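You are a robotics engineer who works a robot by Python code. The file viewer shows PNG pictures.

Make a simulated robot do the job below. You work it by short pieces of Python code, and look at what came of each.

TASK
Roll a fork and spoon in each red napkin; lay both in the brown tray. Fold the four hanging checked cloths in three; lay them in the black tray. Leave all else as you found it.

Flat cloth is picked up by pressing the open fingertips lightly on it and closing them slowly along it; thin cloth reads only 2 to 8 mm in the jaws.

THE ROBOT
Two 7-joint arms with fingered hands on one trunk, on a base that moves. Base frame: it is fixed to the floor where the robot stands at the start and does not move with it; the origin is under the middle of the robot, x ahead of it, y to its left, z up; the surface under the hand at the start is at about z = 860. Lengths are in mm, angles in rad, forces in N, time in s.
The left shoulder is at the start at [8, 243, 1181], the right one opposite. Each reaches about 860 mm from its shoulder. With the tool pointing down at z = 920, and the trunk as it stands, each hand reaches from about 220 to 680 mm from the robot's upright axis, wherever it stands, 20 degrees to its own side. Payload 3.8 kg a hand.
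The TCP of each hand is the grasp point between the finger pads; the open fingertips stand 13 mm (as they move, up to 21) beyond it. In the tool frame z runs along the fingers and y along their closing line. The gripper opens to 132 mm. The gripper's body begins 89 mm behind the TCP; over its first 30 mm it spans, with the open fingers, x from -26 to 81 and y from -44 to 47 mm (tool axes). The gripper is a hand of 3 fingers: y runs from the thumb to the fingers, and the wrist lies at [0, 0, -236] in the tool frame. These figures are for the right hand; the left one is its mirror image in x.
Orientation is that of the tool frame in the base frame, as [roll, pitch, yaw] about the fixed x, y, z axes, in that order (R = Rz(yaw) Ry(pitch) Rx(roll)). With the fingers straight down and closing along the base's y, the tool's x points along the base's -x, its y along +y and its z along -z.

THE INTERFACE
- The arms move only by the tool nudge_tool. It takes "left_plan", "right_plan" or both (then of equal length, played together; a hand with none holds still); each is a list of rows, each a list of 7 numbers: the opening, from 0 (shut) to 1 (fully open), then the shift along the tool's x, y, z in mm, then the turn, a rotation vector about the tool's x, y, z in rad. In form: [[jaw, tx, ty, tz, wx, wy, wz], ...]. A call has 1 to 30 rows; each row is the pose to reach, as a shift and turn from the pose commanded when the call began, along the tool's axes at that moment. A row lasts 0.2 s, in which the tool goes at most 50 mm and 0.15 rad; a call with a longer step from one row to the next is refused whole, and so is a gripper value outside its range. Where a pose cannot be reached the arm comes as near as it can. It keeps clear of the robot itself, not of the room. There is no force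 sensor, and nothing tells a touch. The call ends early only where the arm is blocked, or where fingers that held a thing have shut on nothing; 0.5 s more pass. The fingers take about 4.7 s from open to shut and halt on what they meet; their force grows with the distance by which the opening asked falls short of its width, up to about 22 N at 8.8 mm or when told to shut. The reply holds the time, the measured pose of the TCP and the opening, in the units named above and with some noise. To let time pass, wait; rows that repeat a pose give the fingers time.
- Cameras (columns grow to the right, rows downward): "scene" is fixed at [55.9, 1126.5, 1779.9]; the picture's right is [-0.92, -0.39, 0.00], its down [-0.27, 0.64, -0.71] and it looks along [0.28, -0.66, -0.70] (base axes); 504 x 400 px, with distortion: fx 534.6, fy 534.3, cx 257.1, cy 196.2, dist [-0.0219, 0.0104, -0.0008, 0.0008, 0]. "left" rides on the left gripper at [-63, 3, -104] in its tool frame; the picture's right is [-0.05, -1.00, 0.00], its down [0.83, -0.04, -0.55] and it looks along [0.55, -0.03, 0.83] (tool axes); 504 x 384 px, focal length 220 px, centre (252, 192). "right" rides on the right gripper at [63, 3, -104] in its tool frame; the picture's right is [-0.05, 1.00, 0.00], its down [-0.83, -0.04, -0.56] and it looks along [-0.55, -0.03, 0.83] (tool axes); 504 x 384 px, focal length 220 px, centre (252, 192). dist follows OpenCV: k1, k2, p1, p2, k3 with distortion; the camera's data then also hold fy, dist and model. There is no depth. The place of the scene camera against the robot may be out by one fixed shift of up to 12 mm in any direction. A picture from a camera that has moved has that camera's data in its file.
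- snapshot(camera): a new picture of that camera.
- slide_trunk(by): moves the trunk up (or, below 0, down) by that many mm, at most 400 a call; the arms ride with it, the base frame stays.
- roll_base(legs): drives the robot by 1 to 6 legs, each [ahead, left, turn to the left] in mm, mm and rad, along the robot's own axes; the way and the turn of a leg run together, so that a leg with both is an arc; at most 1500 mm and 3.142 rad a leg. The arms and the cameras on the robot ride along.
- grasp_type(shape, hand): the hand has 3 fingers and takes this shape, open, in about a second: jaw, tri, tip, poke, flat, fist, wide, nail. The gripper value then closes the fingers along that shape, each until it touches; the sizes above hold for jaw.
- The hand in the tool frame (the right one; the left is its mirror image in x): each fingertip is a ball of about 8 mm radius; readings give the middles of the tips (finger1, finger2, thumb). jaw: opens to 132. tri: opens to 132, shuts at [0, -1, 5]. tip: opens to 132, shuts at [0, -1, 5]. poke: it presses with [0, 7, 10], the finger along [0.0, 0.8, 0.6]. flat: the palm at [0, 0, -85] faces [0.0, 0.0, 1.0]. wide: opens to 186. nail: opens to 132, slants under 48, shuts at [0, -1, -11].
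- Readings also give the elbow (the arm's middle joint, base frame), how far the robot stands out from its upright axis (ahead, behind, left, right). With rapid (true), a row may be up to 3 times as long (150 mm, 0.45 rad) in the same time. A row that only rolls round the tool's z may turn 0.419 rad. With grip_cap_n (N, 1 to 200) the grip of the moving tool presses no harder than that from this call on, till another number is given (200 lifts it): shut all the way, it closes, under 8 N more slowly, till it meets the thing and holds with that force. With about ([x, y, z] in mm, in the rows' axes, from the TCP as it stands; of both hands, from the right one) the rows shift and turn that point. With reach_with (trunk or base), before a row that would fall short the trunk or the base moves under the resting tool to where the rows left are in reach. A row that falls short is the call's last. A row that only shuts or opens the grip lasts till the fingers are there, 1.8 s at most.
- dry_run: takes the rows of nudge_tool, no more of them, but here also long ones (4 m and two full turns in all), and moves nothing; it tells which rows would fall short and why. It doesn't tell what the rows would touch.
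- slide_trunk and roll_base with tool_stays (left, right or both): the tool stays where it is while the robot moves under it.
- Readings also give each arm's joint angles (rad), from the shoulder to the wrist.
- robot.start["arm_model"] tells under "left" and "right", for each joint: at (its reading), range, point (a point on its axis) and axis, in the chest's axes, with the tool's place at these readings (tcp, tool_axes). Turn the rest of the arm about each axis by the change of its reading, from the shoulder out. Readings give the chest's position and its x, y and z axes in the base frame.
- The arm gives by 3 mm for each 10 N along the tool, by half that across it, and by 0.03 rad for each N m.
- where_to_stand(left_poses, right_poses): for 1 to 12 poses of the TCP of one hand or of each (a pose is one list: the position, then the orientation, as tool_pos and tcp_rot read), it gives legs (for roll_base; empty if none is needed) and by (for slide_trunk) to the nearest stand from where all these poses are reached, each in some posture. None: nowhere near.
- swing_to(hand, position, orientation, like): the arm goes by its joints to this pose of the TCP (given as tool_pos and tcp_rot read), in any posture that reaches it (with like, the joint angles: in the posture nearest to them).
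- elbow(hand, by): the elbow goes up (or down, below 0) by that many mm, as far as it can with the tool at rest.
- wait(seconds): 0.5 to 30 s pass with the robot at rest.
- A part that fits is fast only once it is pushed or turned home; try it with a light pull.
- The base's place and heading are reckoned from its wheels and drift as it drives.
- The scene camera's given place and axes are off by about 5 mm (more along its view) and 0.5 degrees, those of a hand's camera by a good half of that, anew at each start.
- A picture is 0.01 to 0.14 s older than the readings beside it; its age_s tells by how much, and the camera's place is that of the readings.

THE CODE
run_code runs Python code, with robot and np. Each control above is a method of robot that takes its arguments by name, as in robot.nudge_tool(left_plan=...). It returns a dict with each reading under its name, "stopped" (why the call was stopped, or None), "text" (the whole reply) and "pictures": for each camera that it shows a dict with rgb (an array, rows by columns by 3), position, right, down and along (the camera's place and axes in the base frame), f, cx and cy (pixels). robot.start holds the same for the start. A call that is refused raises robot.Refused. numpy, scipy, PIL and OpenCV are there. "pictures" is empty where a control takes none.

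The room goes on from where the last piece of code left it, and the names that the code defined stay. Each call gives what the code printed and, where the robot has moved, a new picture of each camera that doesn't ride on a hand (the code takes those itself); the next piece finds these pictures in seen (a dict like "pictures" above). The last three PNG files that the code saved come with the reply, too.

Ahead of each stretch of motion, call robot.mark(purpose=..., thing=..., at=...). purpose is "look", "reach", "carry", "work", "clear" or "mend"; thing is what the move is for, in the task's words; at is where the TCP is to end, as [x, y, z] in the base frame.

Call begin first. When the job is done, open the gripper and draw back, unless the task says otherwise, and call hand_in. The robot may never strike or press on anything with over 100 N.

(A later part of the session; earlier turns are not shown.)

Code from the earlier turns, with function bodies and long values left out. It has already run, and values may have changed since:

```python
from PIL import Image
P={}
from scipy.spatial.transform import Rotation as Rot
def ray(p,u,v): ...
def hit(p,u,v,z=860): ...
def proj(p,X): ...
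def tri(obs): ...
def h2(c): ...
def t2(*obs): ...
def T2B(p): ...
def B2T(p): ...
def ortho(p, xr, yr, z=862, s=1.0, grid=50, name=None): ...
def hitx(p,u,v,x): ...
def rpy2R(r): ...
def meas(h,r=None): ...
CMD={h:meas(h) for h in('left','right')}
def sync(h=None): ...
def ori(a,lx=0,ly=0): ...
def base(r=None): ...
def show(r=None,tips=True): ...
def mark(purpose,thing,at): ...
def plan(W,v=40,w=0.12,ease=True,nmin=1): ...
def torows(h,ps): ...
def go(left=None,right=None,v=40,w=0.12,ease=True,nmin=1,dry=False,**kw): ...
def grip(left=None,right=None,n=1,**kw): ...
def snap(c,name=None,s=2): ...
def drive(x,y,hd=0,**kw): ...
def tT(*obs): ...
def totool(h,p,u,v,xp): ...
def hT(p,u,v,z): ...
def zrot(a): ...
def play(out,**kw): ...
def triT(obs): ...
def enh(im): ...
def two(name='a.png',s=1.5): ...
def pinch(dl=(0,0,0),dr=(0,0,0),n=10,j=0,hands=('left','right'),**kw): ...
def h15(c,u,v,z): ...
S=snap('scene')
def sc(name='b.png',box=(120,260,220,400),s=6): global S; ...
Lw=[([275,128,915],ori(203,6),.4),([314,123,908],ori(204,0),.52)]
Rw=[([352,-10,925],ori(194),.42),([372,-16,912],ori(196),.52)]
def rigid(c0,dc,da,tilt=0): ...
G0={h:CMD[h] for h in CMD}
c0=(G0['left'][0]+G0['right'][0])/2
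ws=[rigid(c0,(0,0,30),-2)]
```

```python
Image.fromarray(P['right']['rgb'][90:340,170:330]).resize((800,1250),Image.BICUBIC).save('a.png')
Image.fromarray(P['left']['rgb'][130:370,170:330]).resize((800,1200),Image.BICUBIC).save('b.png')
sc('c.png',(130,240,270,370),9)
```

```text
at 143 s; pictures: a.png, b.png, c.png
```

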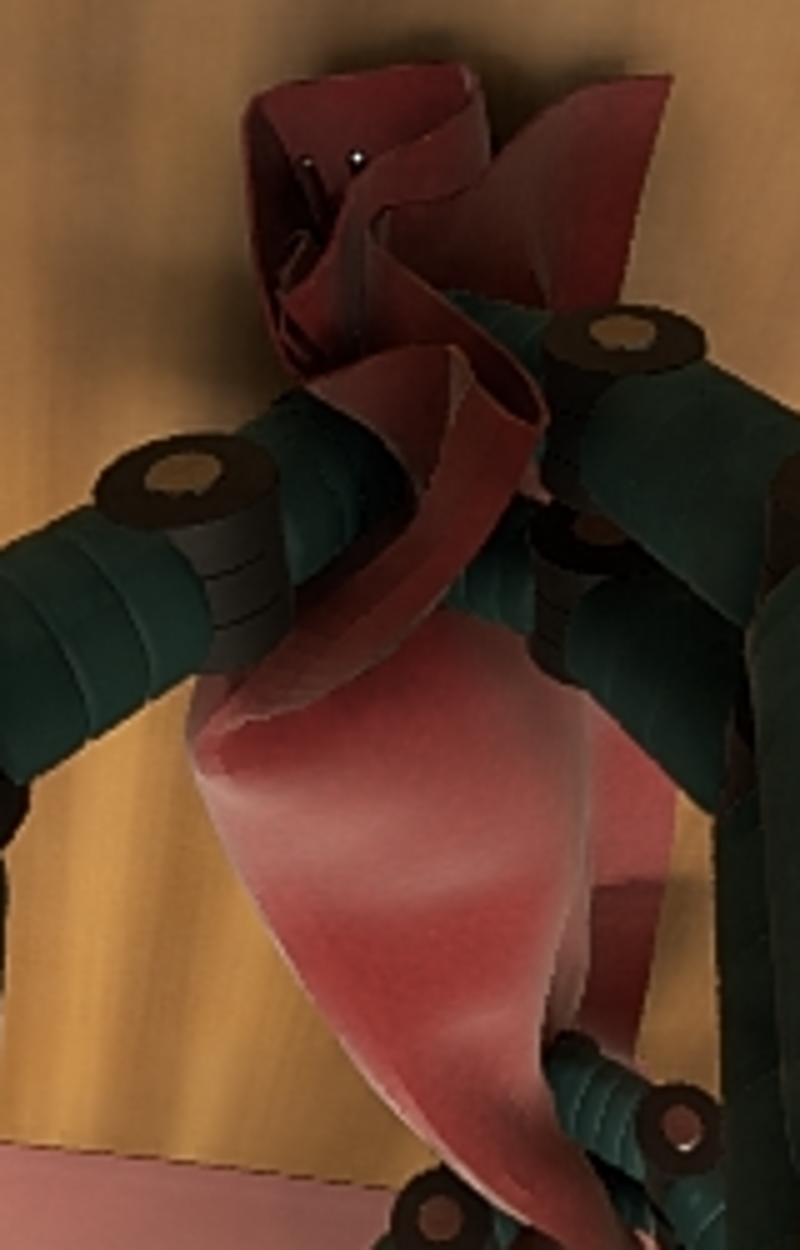

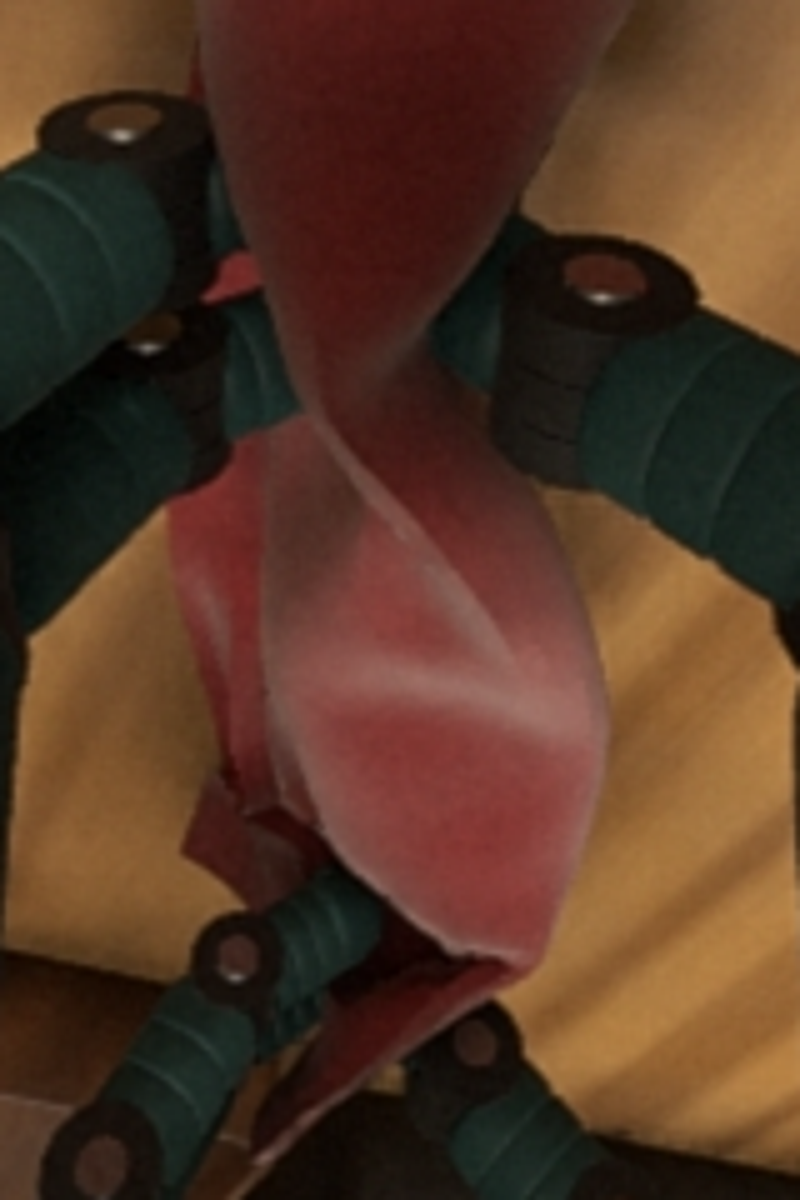

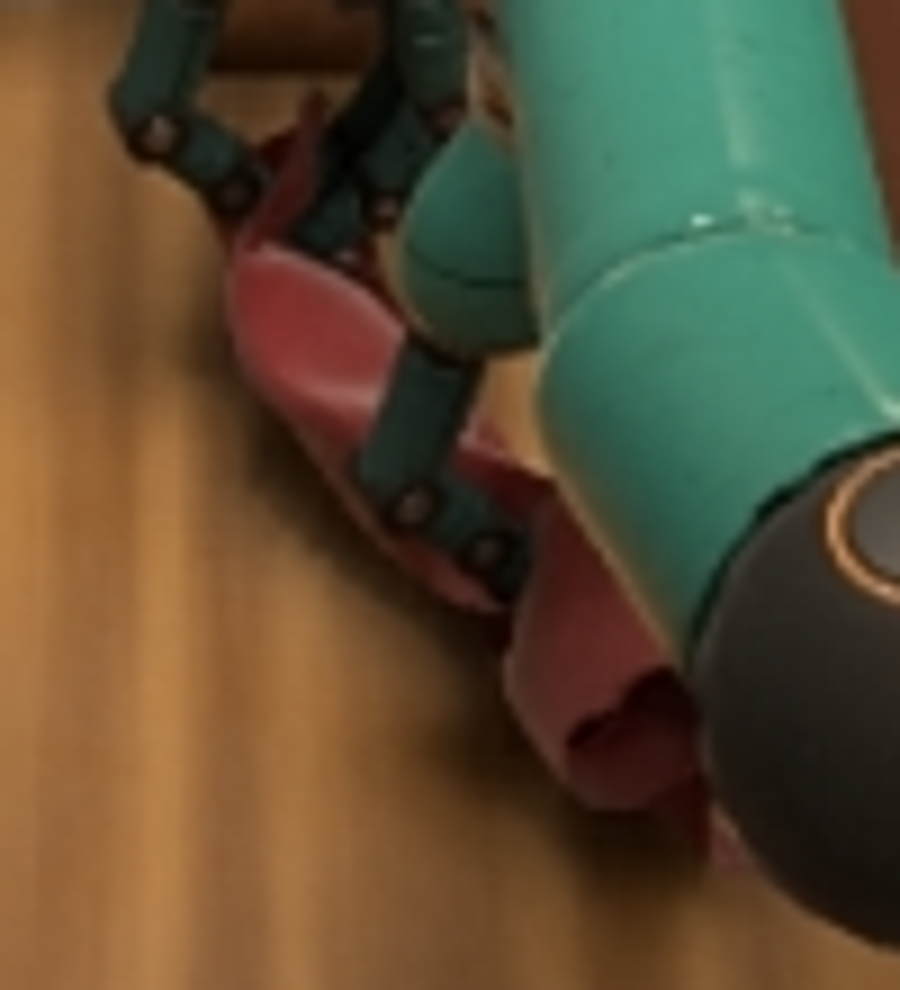

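```python
ws=[rigid(c0,(10,-5,45),-10),rigid(c0,(22,-12,58),-19)]
go(left=[w['left'] for w in ws],right=[w['right'] for w in ws],v=10,w=.06);show();two('b.png')
Image.fromarray(P['right']['rgb'][70:340,160:340]).resize((720,1080),Image.BICUBIC).save('a.png');sc('c.png',(120,240,260,370),8)
```

```text
left [359.8 116.9 929.9] err [-0.4  0.2  0.4] 0.2 gap 7.9 q [1.4, 0.93, -1.21, 2.11, -1.66, 1.55, 1.55] elb [ 297.8  408.5 1175.2]
   tips [[-12.5, 9.4, 3.3], [12.2, 7.7, 2.5], [-0.4, -4.9, -0.2]]
right [370.5 -33.9 932.8] err [ 0.7 -0.3 -0.2] 0.2 gap 4.1 q [1.59, 0.7, -1.36, 1.93, 1.55, -1.46, -1.55] elb [ 333.  -329.2 1202. ]
   tips [[13.0, 8.2, 3.8], [-11.8, 6.0, 2.9], [-0.4, -6.1, 1.8]]
t 145.2 base [1.618, -2.997, -0.005] chest [ -19.     0.3 1183.7]
at 146 s; pictures: scene, b.png, a.png, c.png
```

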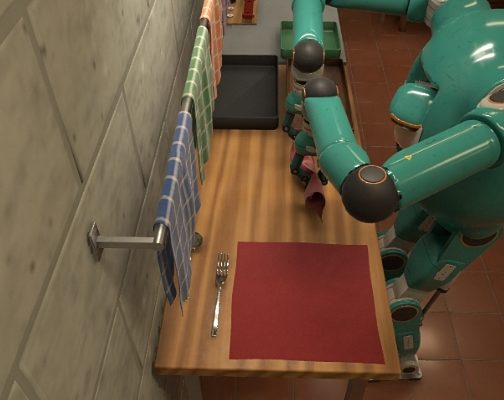

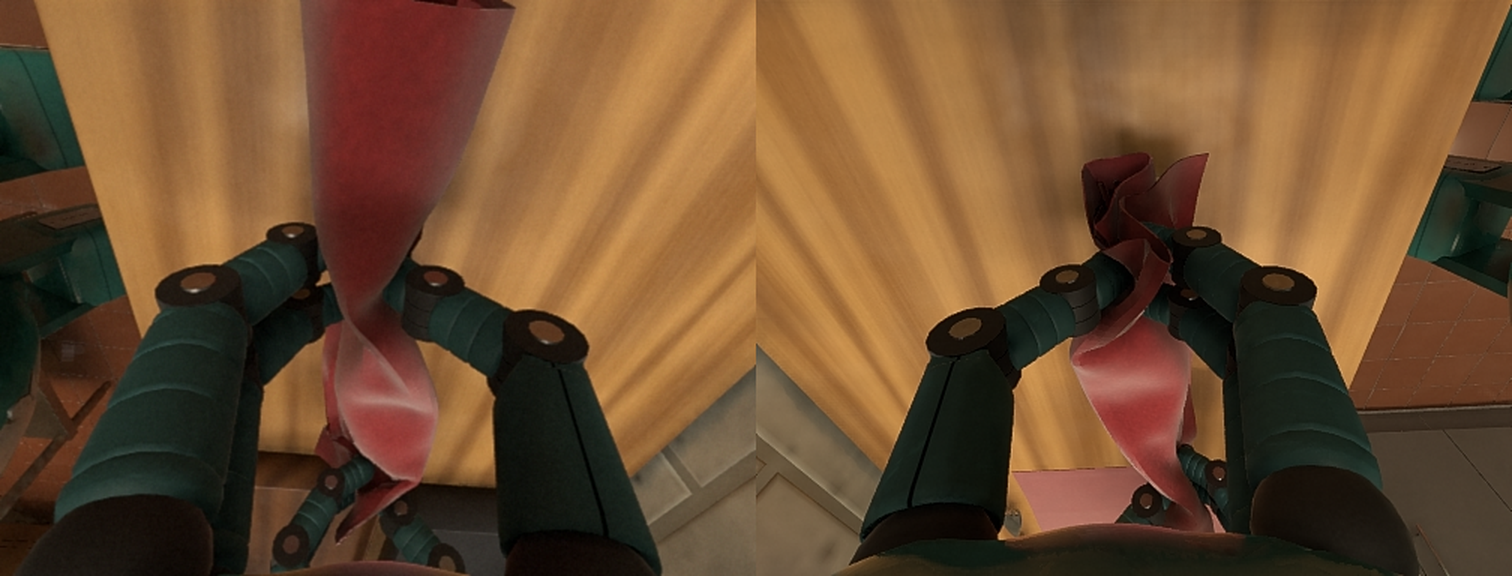

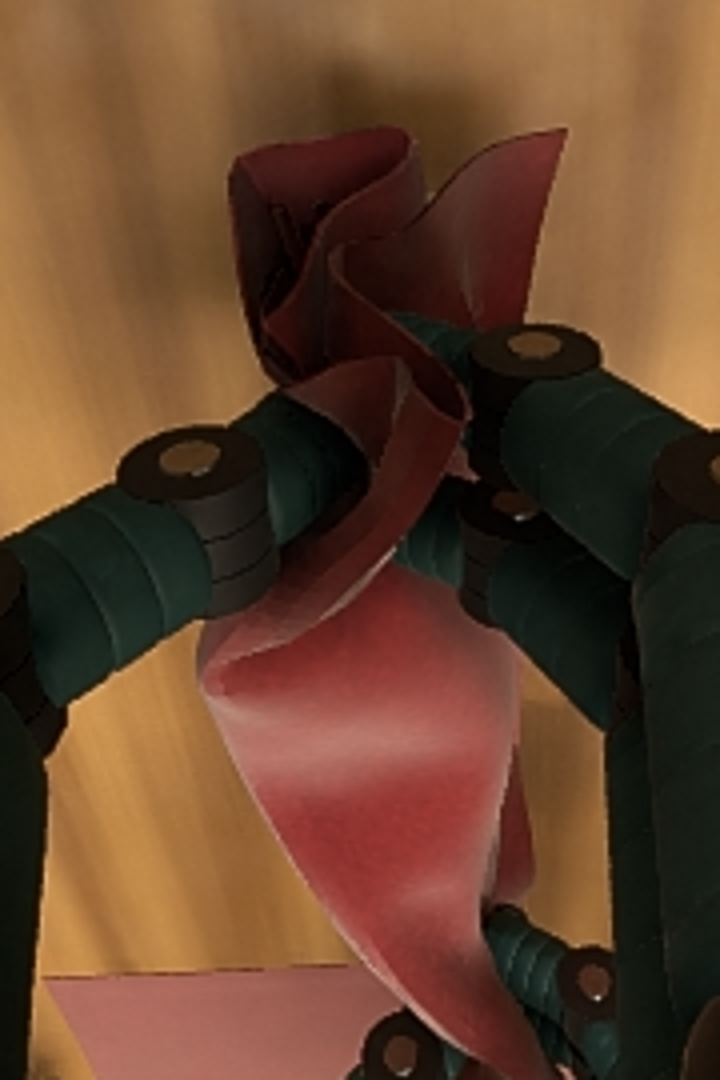

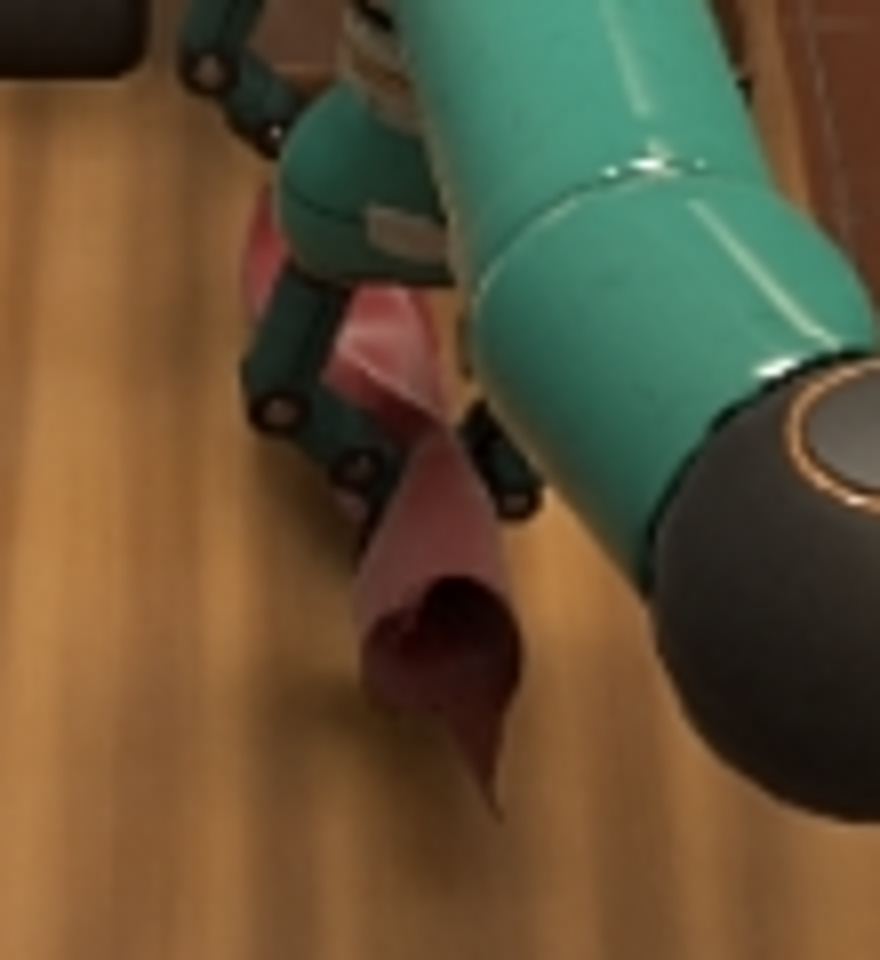

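```python
mark('carry','rolled red napkin',[370,-342,975])
ws=[rigid(c0,(25,-50,92),-22),rigid(c0,(25,-115,102),-22.6)]
go(left=[w['left'] for w in ws],right=[w['right'] for w in ws],v=22)
r=drive(1.5,-283);show();two('a.png');sc('b.png',(30,170,220,400),6)
```

```text
left [ 368.2 -258.7  973.9] err [0. 0. 0.] 0.0 gap 7.7 q [1.57, 0.64, -1.21, 1.9, -1.57, 1.62, 1.6] elb [ 337.9   37.3 1196.9]
   tips [[-11.4, 8.1, 4.3], [12.2, 7.7, 2.5], [-0.4, -4.9, -0.2]]
right [ 369.9 -409.3  976.1] err [0. 0. 0.] 0.0 gap 4.1 q [1.55, 1.04, -1.28, 2.1, 1.65, -1.5, -1.65] elb [ 286.3 -697.6 1230.1]
   tips [[12.3, 7.1, 3.4], [-11.8, 6.0, 2.9], [-0.4, -6.1, 1.8]]
t 150.7 base [2.562, -270.268, 0.003] chest [ -19.1 -273.3 1184. ]
at 151 s; pictures: scene, a.png, b.png
```

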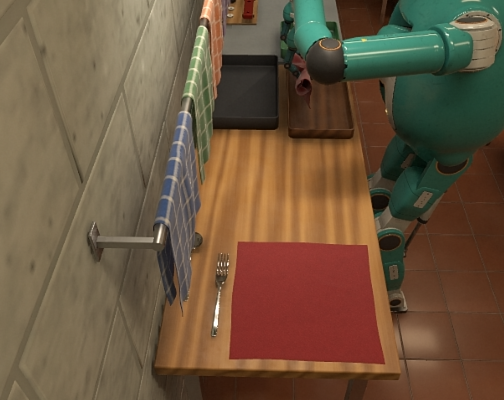

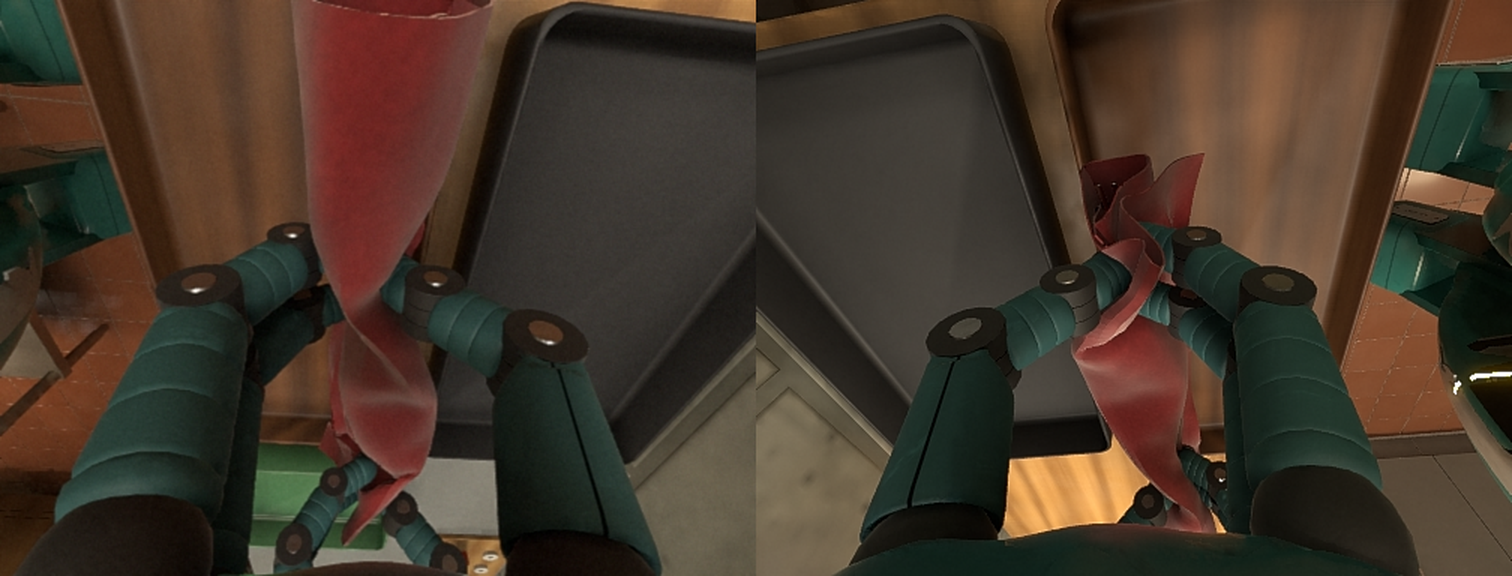

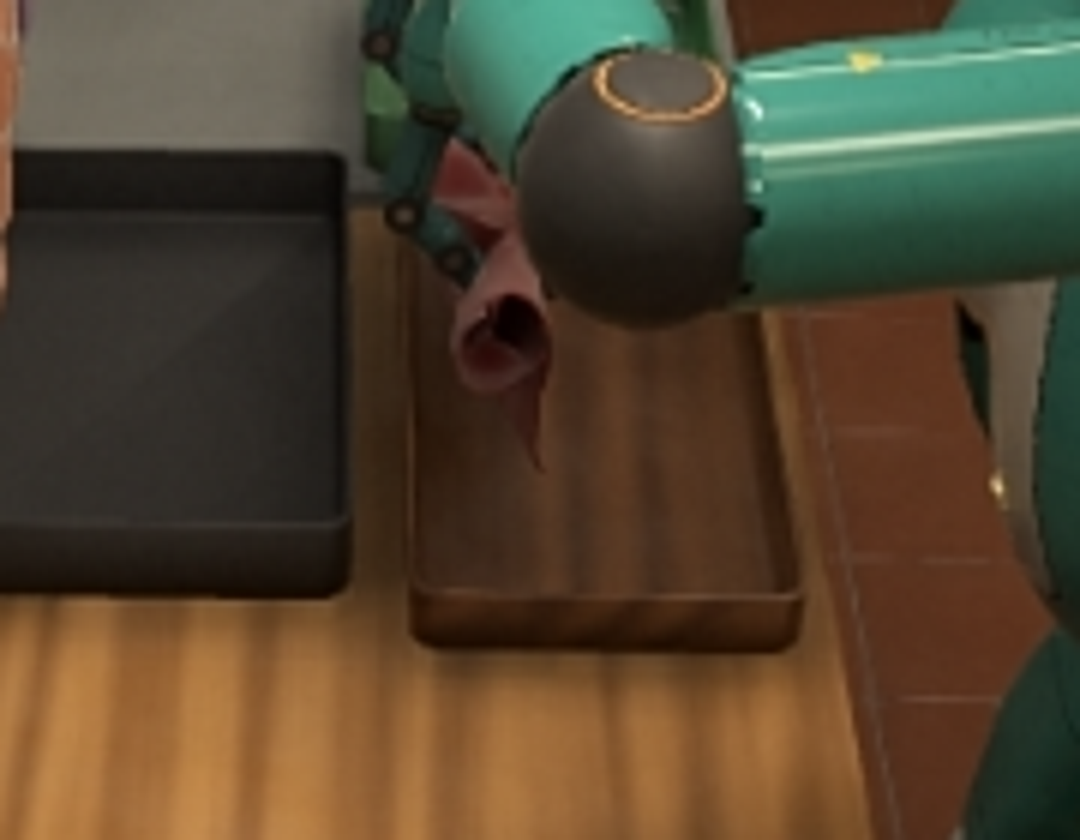

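```python
a=ortho(P['left'],(190,680),(-560,-100),z=897,s=1.6,grid=20);b=ortho(P['right'],(190,680),(-560,-100),z=897,s=1.6,grid=20)
Image.fromarray(np.hstack([a,b])).save('a.png')
ortho(S,(190,680),(-560,-100),z=897,s=1.6,grid=20,name='b.png')
def sT(u,v,z,box=(30,170,220,400),s=6): return B2T(hit(S,box[2]+(u+.5)/s-.5,box[0]+(v+.5)/s-.5,z))
print(sT(600,652,860),[sT(600,597,z) for z in (890,895,900)]);print(sT(200,598,860),[sT(200,525,z) for z in (895,900,905)])
print(B2T(hit(S,220+540/6,30+470/6,915)))
```

```text
[ 322.  -142.1  860. ] [array([ 324.4, -144.2,  890. ]), array([ 325.1, -137.6,  895. ]), array([ 325.9, -131. ,  900. ])]
[ 507.5 -177.9  860. ] [array([ 507.6, -187.5,  895. ]), array([ 507.4, -180.6,  900. ]), array([ 507.1, -173.7,  905. ])]
[ 349.5 -205.1  915. ]
at 151 s; pictures: a.png, b.png
```

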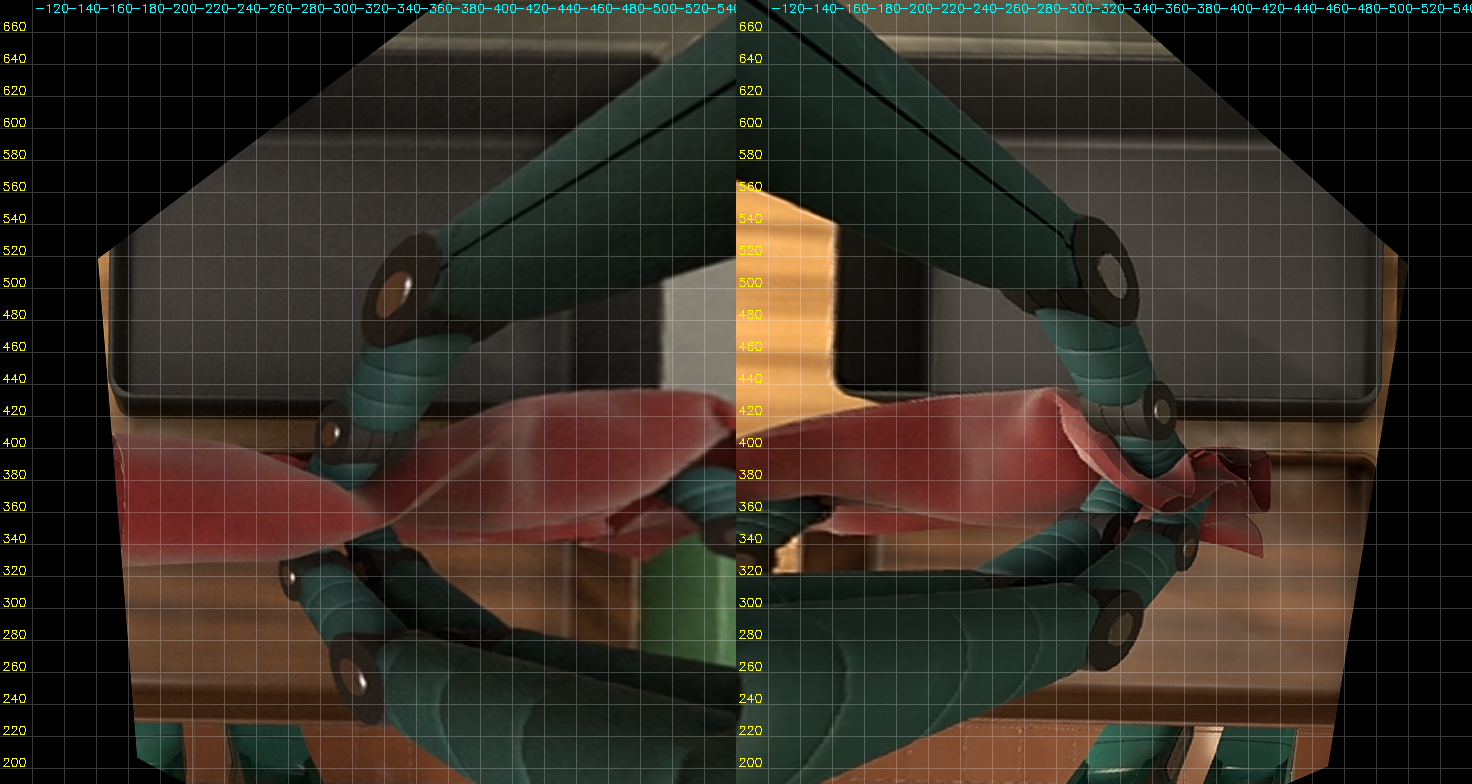

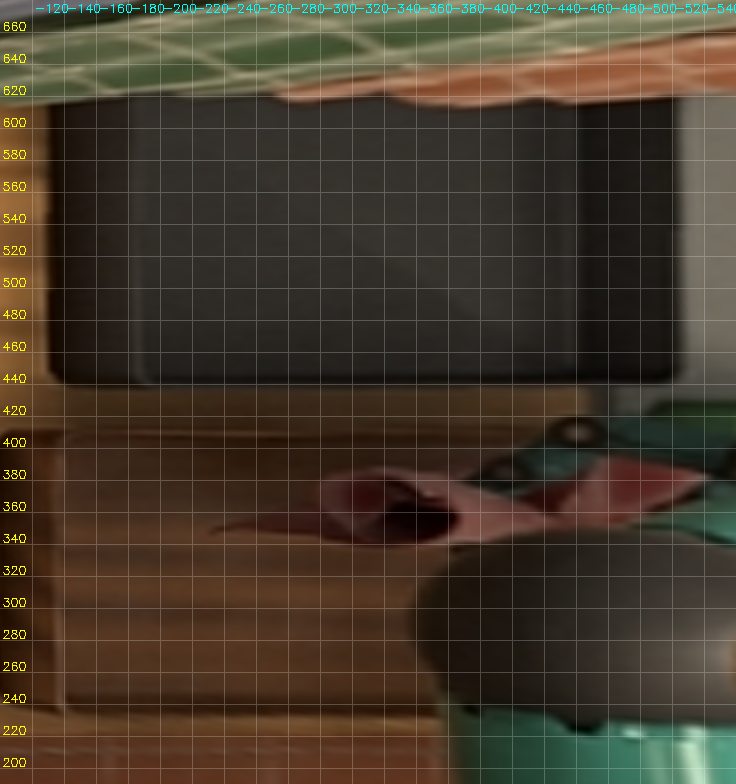

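```python
G0={h:CMD[h] for h in CMD};c0=(G0['left'][0]+G0['right'][0])/2;print(c0)
def at(c,da=0,tilt=0): return rigid(c0,np.array(c)-c0,da,tilt)
mark('carry','rolled red napkin',[340,-340,886])
ws=[at((371,-340,930)),at((366,-340,916)),at((348,-340,904))]
go(left=[w['left'] for w in ws],right=[w['right'] for w in ws],v=[16,8,7]);two('a.png');sc('b.png',(50,150,270,370),9)
```

```text
[ 369. -334.  975.]
at 154 s; pictures: scene, a.png, b.png
```

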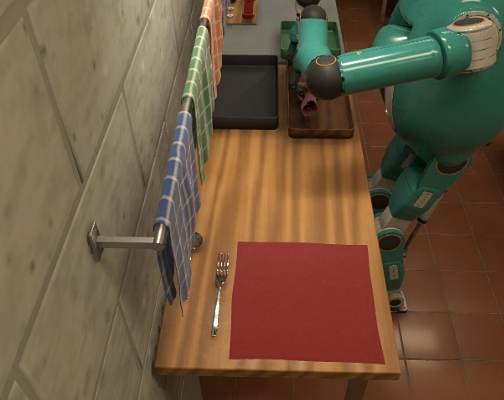

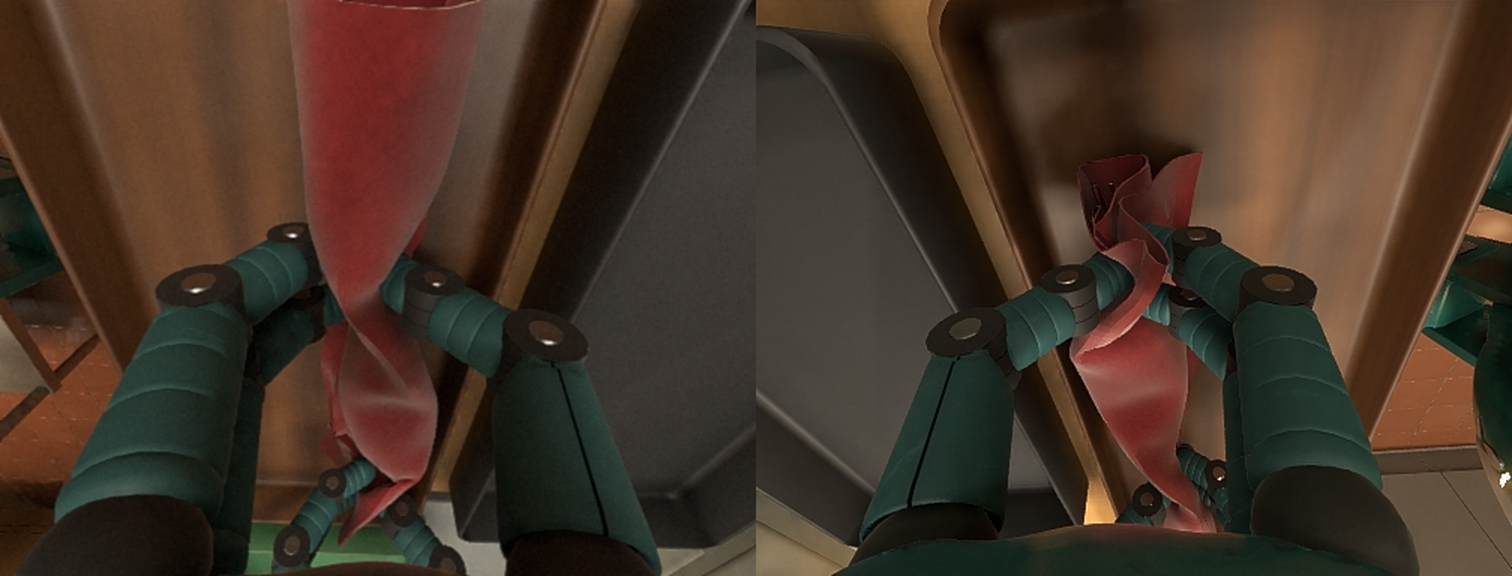

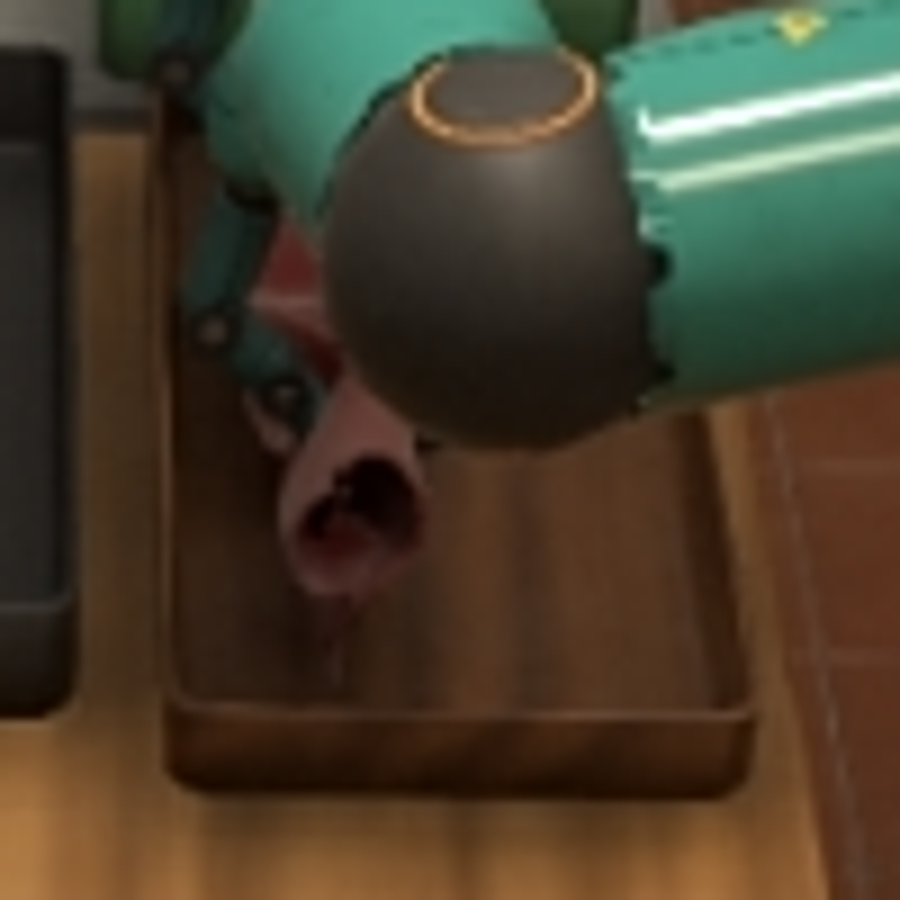

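```python
ws=[at((349,-340,900),0,-14),at((340,-340,892),0,-18),at((330,-340,886),0,-16)]
go(left=[w['left'] for w in ws],right=[w['right'] for w in ws],v=7,w=.07,dry=True)
go(left=[w['left'] for w in ws],right=[w['right'] for w in ws],v=7,w=.07);show();two('a.png');sc('b.png',(50,150,270,370),9)
```

```text
8 rows; every row is in reach
left fingertips at the last pose, as now bent (base frame): [[393.0, -118.0, 879.0], [402.0, -140.0, 880.0], [408.0, -125.0, 887.0]]
right fingertips at the last pose, as now bent (base frame): [[457.0, -279.0, 882.0], [452.0, -256.0, 884.0], [466.0, -264.0, 888.0]]
left [ 329.3 -265.   885.3] err [-0.2 -0.3  0.6] 0.2 gap 7.0 q [1.46, 0.55, -1.43, 2.17, -2.08, 1.58, 1.96] elb [ 335.4   23.  1146. ]
   tips [[-11.6, 9.2, 4.3], [12.1, 6.5, 2.7], [0.4, -6.0, 0.9]]
right [ 330.3 -415.9  888.8] err [-0.2 -0.6  1.5] 0.2 gap 4.1 q [1.36, 1.02, -1.45, 2.43, 1.02, -1.44, -1.28] elb [ 278.2 -709.4 1175.1]
   tips [[12.3, 7.1, 3.4], [-11.8, 6.0, 2.9], [-0.4, -6.1, 1.8]]
t 156.5 base [2.546, -270.584, 0.003] chest [ -19.8 -274.2 1184.4]
at 157 s; pictures: scene, a.png, b.png
```

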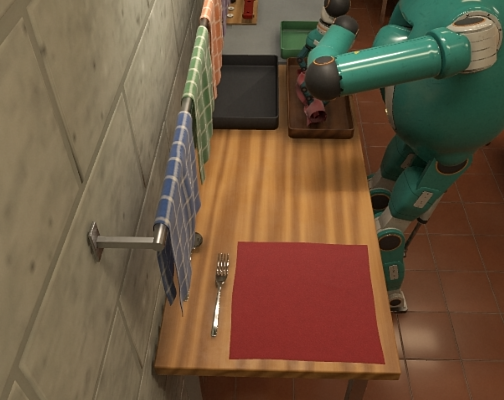

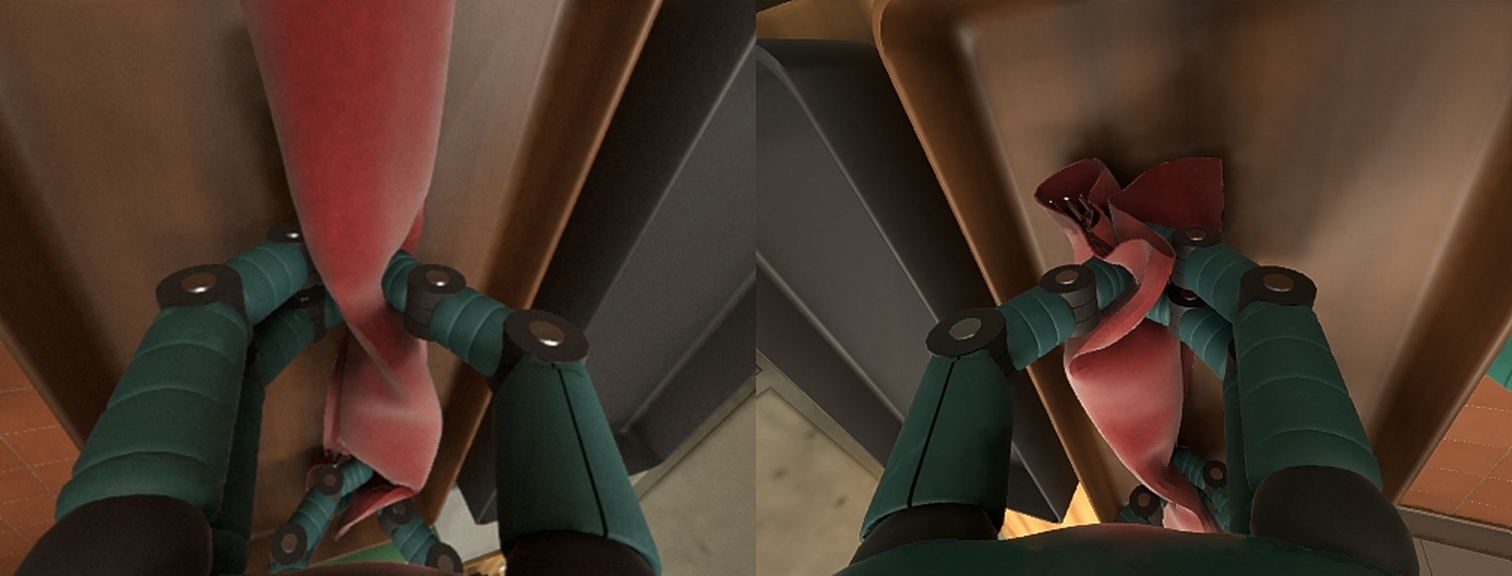

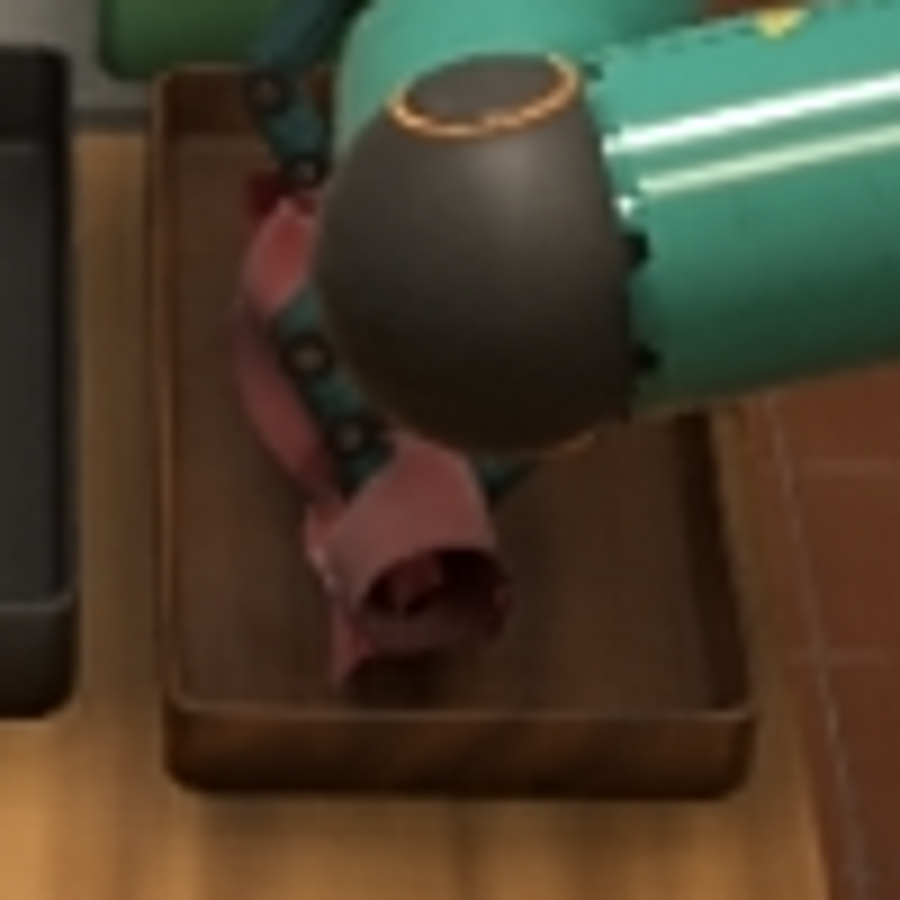

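```python
mark('clear','rolled red napkin',[330,-265,950])
grip(left=.3,right=.3)
Lw=[([325,-263,915],ori(182,-8),.38),([325,-245,965],ori(180,0),.38)]
Rw=[([325,-418,918],ori(175,-8),.38),([330,-430,960],ori(180,0),.38)]
go(left=Lw,right=Rw,v=[12,20]);show();two('a.png');sc('b.png',(50,150,270,370),9)
Image.fromarray(P['right']['rgb'][100:350,150:350]).resize((800,1000),Image.BICUBIC).save('c.png')
```

```text
left [ 324.7 -245.6  966.2] err [-0.3 -0.6  1.2] 0.6 gap 50.2 q [1.54, 0.69, -1.21, 2.08, -1.58, 1.6, 1.7] elb [ 332.9   54.3 1192.1]
   tips [[-12.0, 33.6, 4.9], [11.4, 32.6, 5.5], [-0.7, -34.7, 3.6]]
right [ 329.9 -430.2  961.9] err [-0.1 -0.2  1.9] 0.5 gap 48.6 q [1.51, 1.13, -1.29, 2.27, 1.61, -1.46, -1.68] elb [ 266.6 -723.1 1228.9]
   tips [[11.9, 32.7, 4.2], [-11.9, 33.2, 4.6], [0.4, -33.9, 3.8]]
t 160.1 base [2.546, -270.584, 0.003] chest [ -19.3 -274.4 1184.1]
at 160 s; pictures: scene, a.png, b.png, c.png
```

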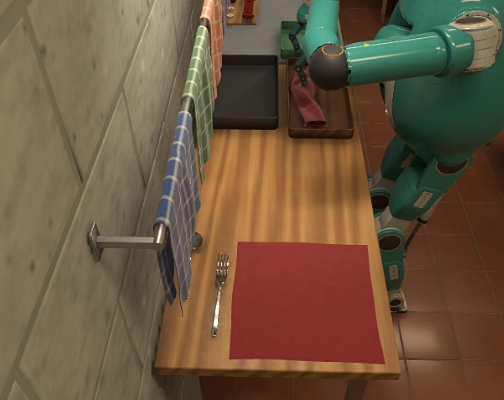

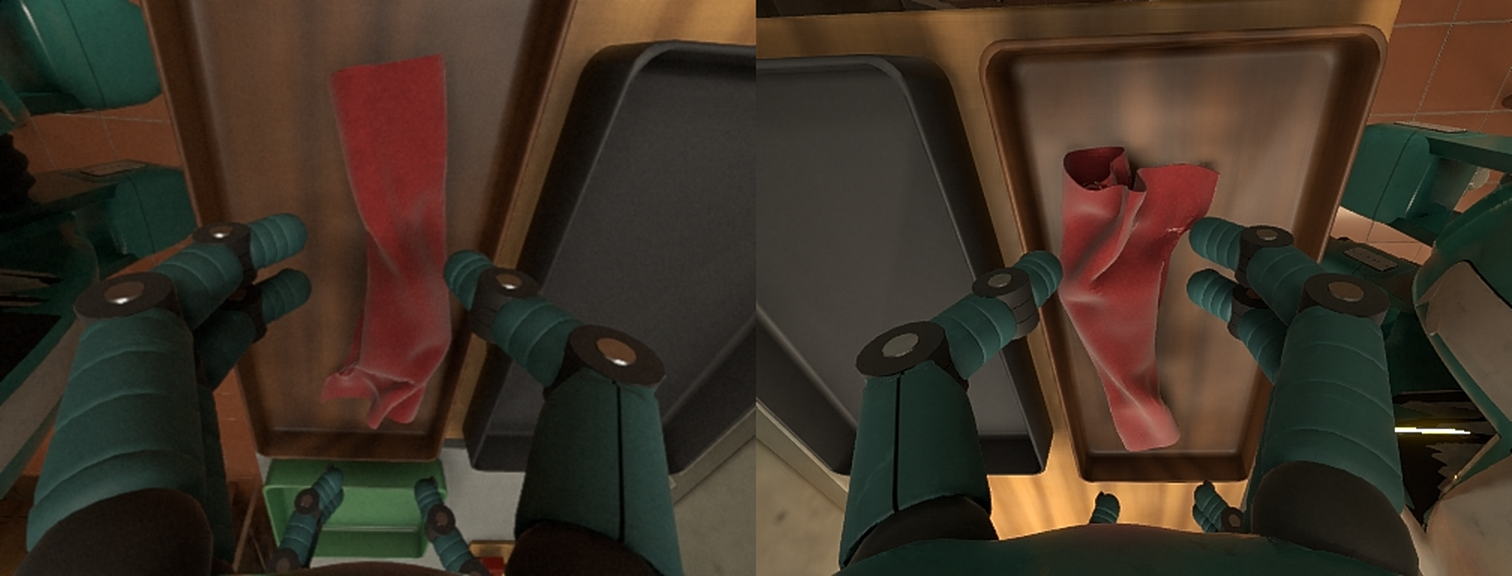

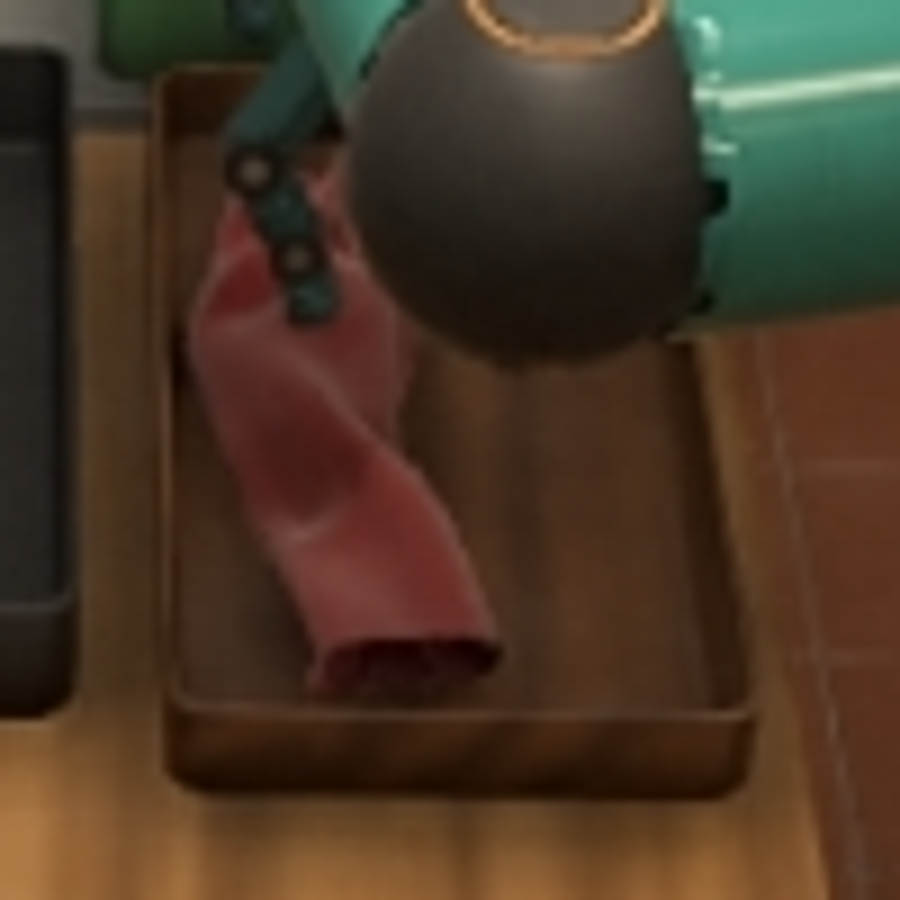

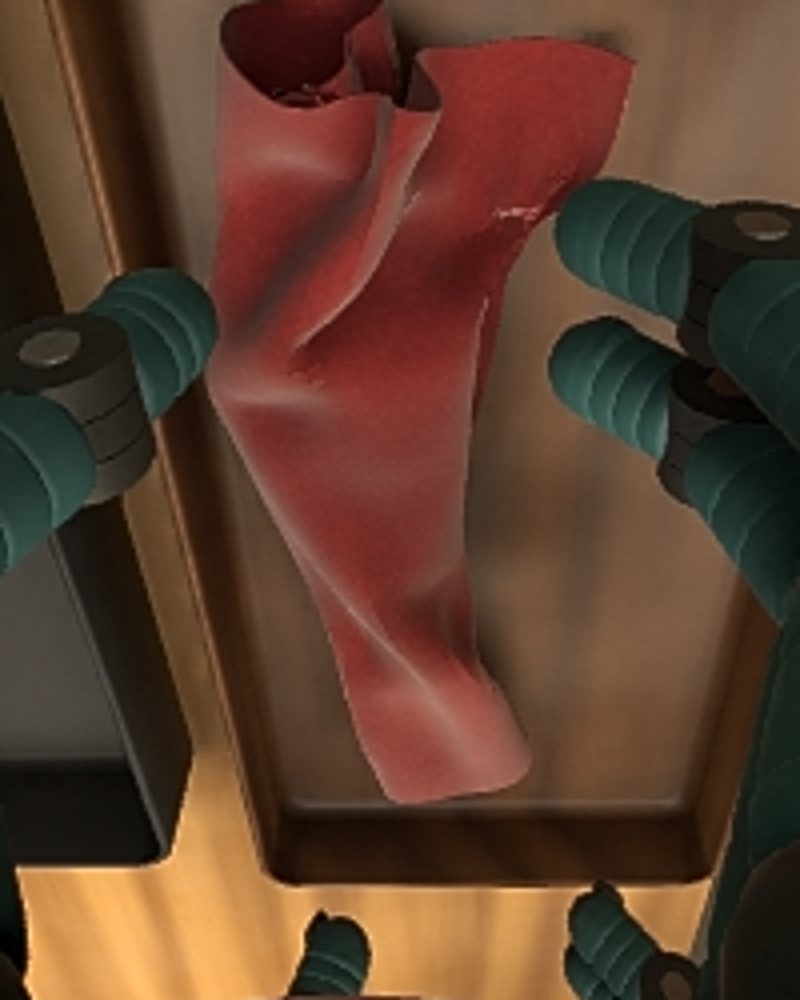

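```python
sync()
a=ortho(P['left'],(210,440),(-510,-120),z=872,s=3,grid=20);b=ortho(P['right'],(210,440),(-510,-120),z=872,s=3,grid=20)
Image.fromarray(np.vstack([a,b])).save('a.png')
Image.fromarray(P['right']['rgb'][85:175,190:320]).resize((1170,810),Image.BICUBIC).save('b.png')
```

```text
at 160 s; pictures: a.png, b.png
```

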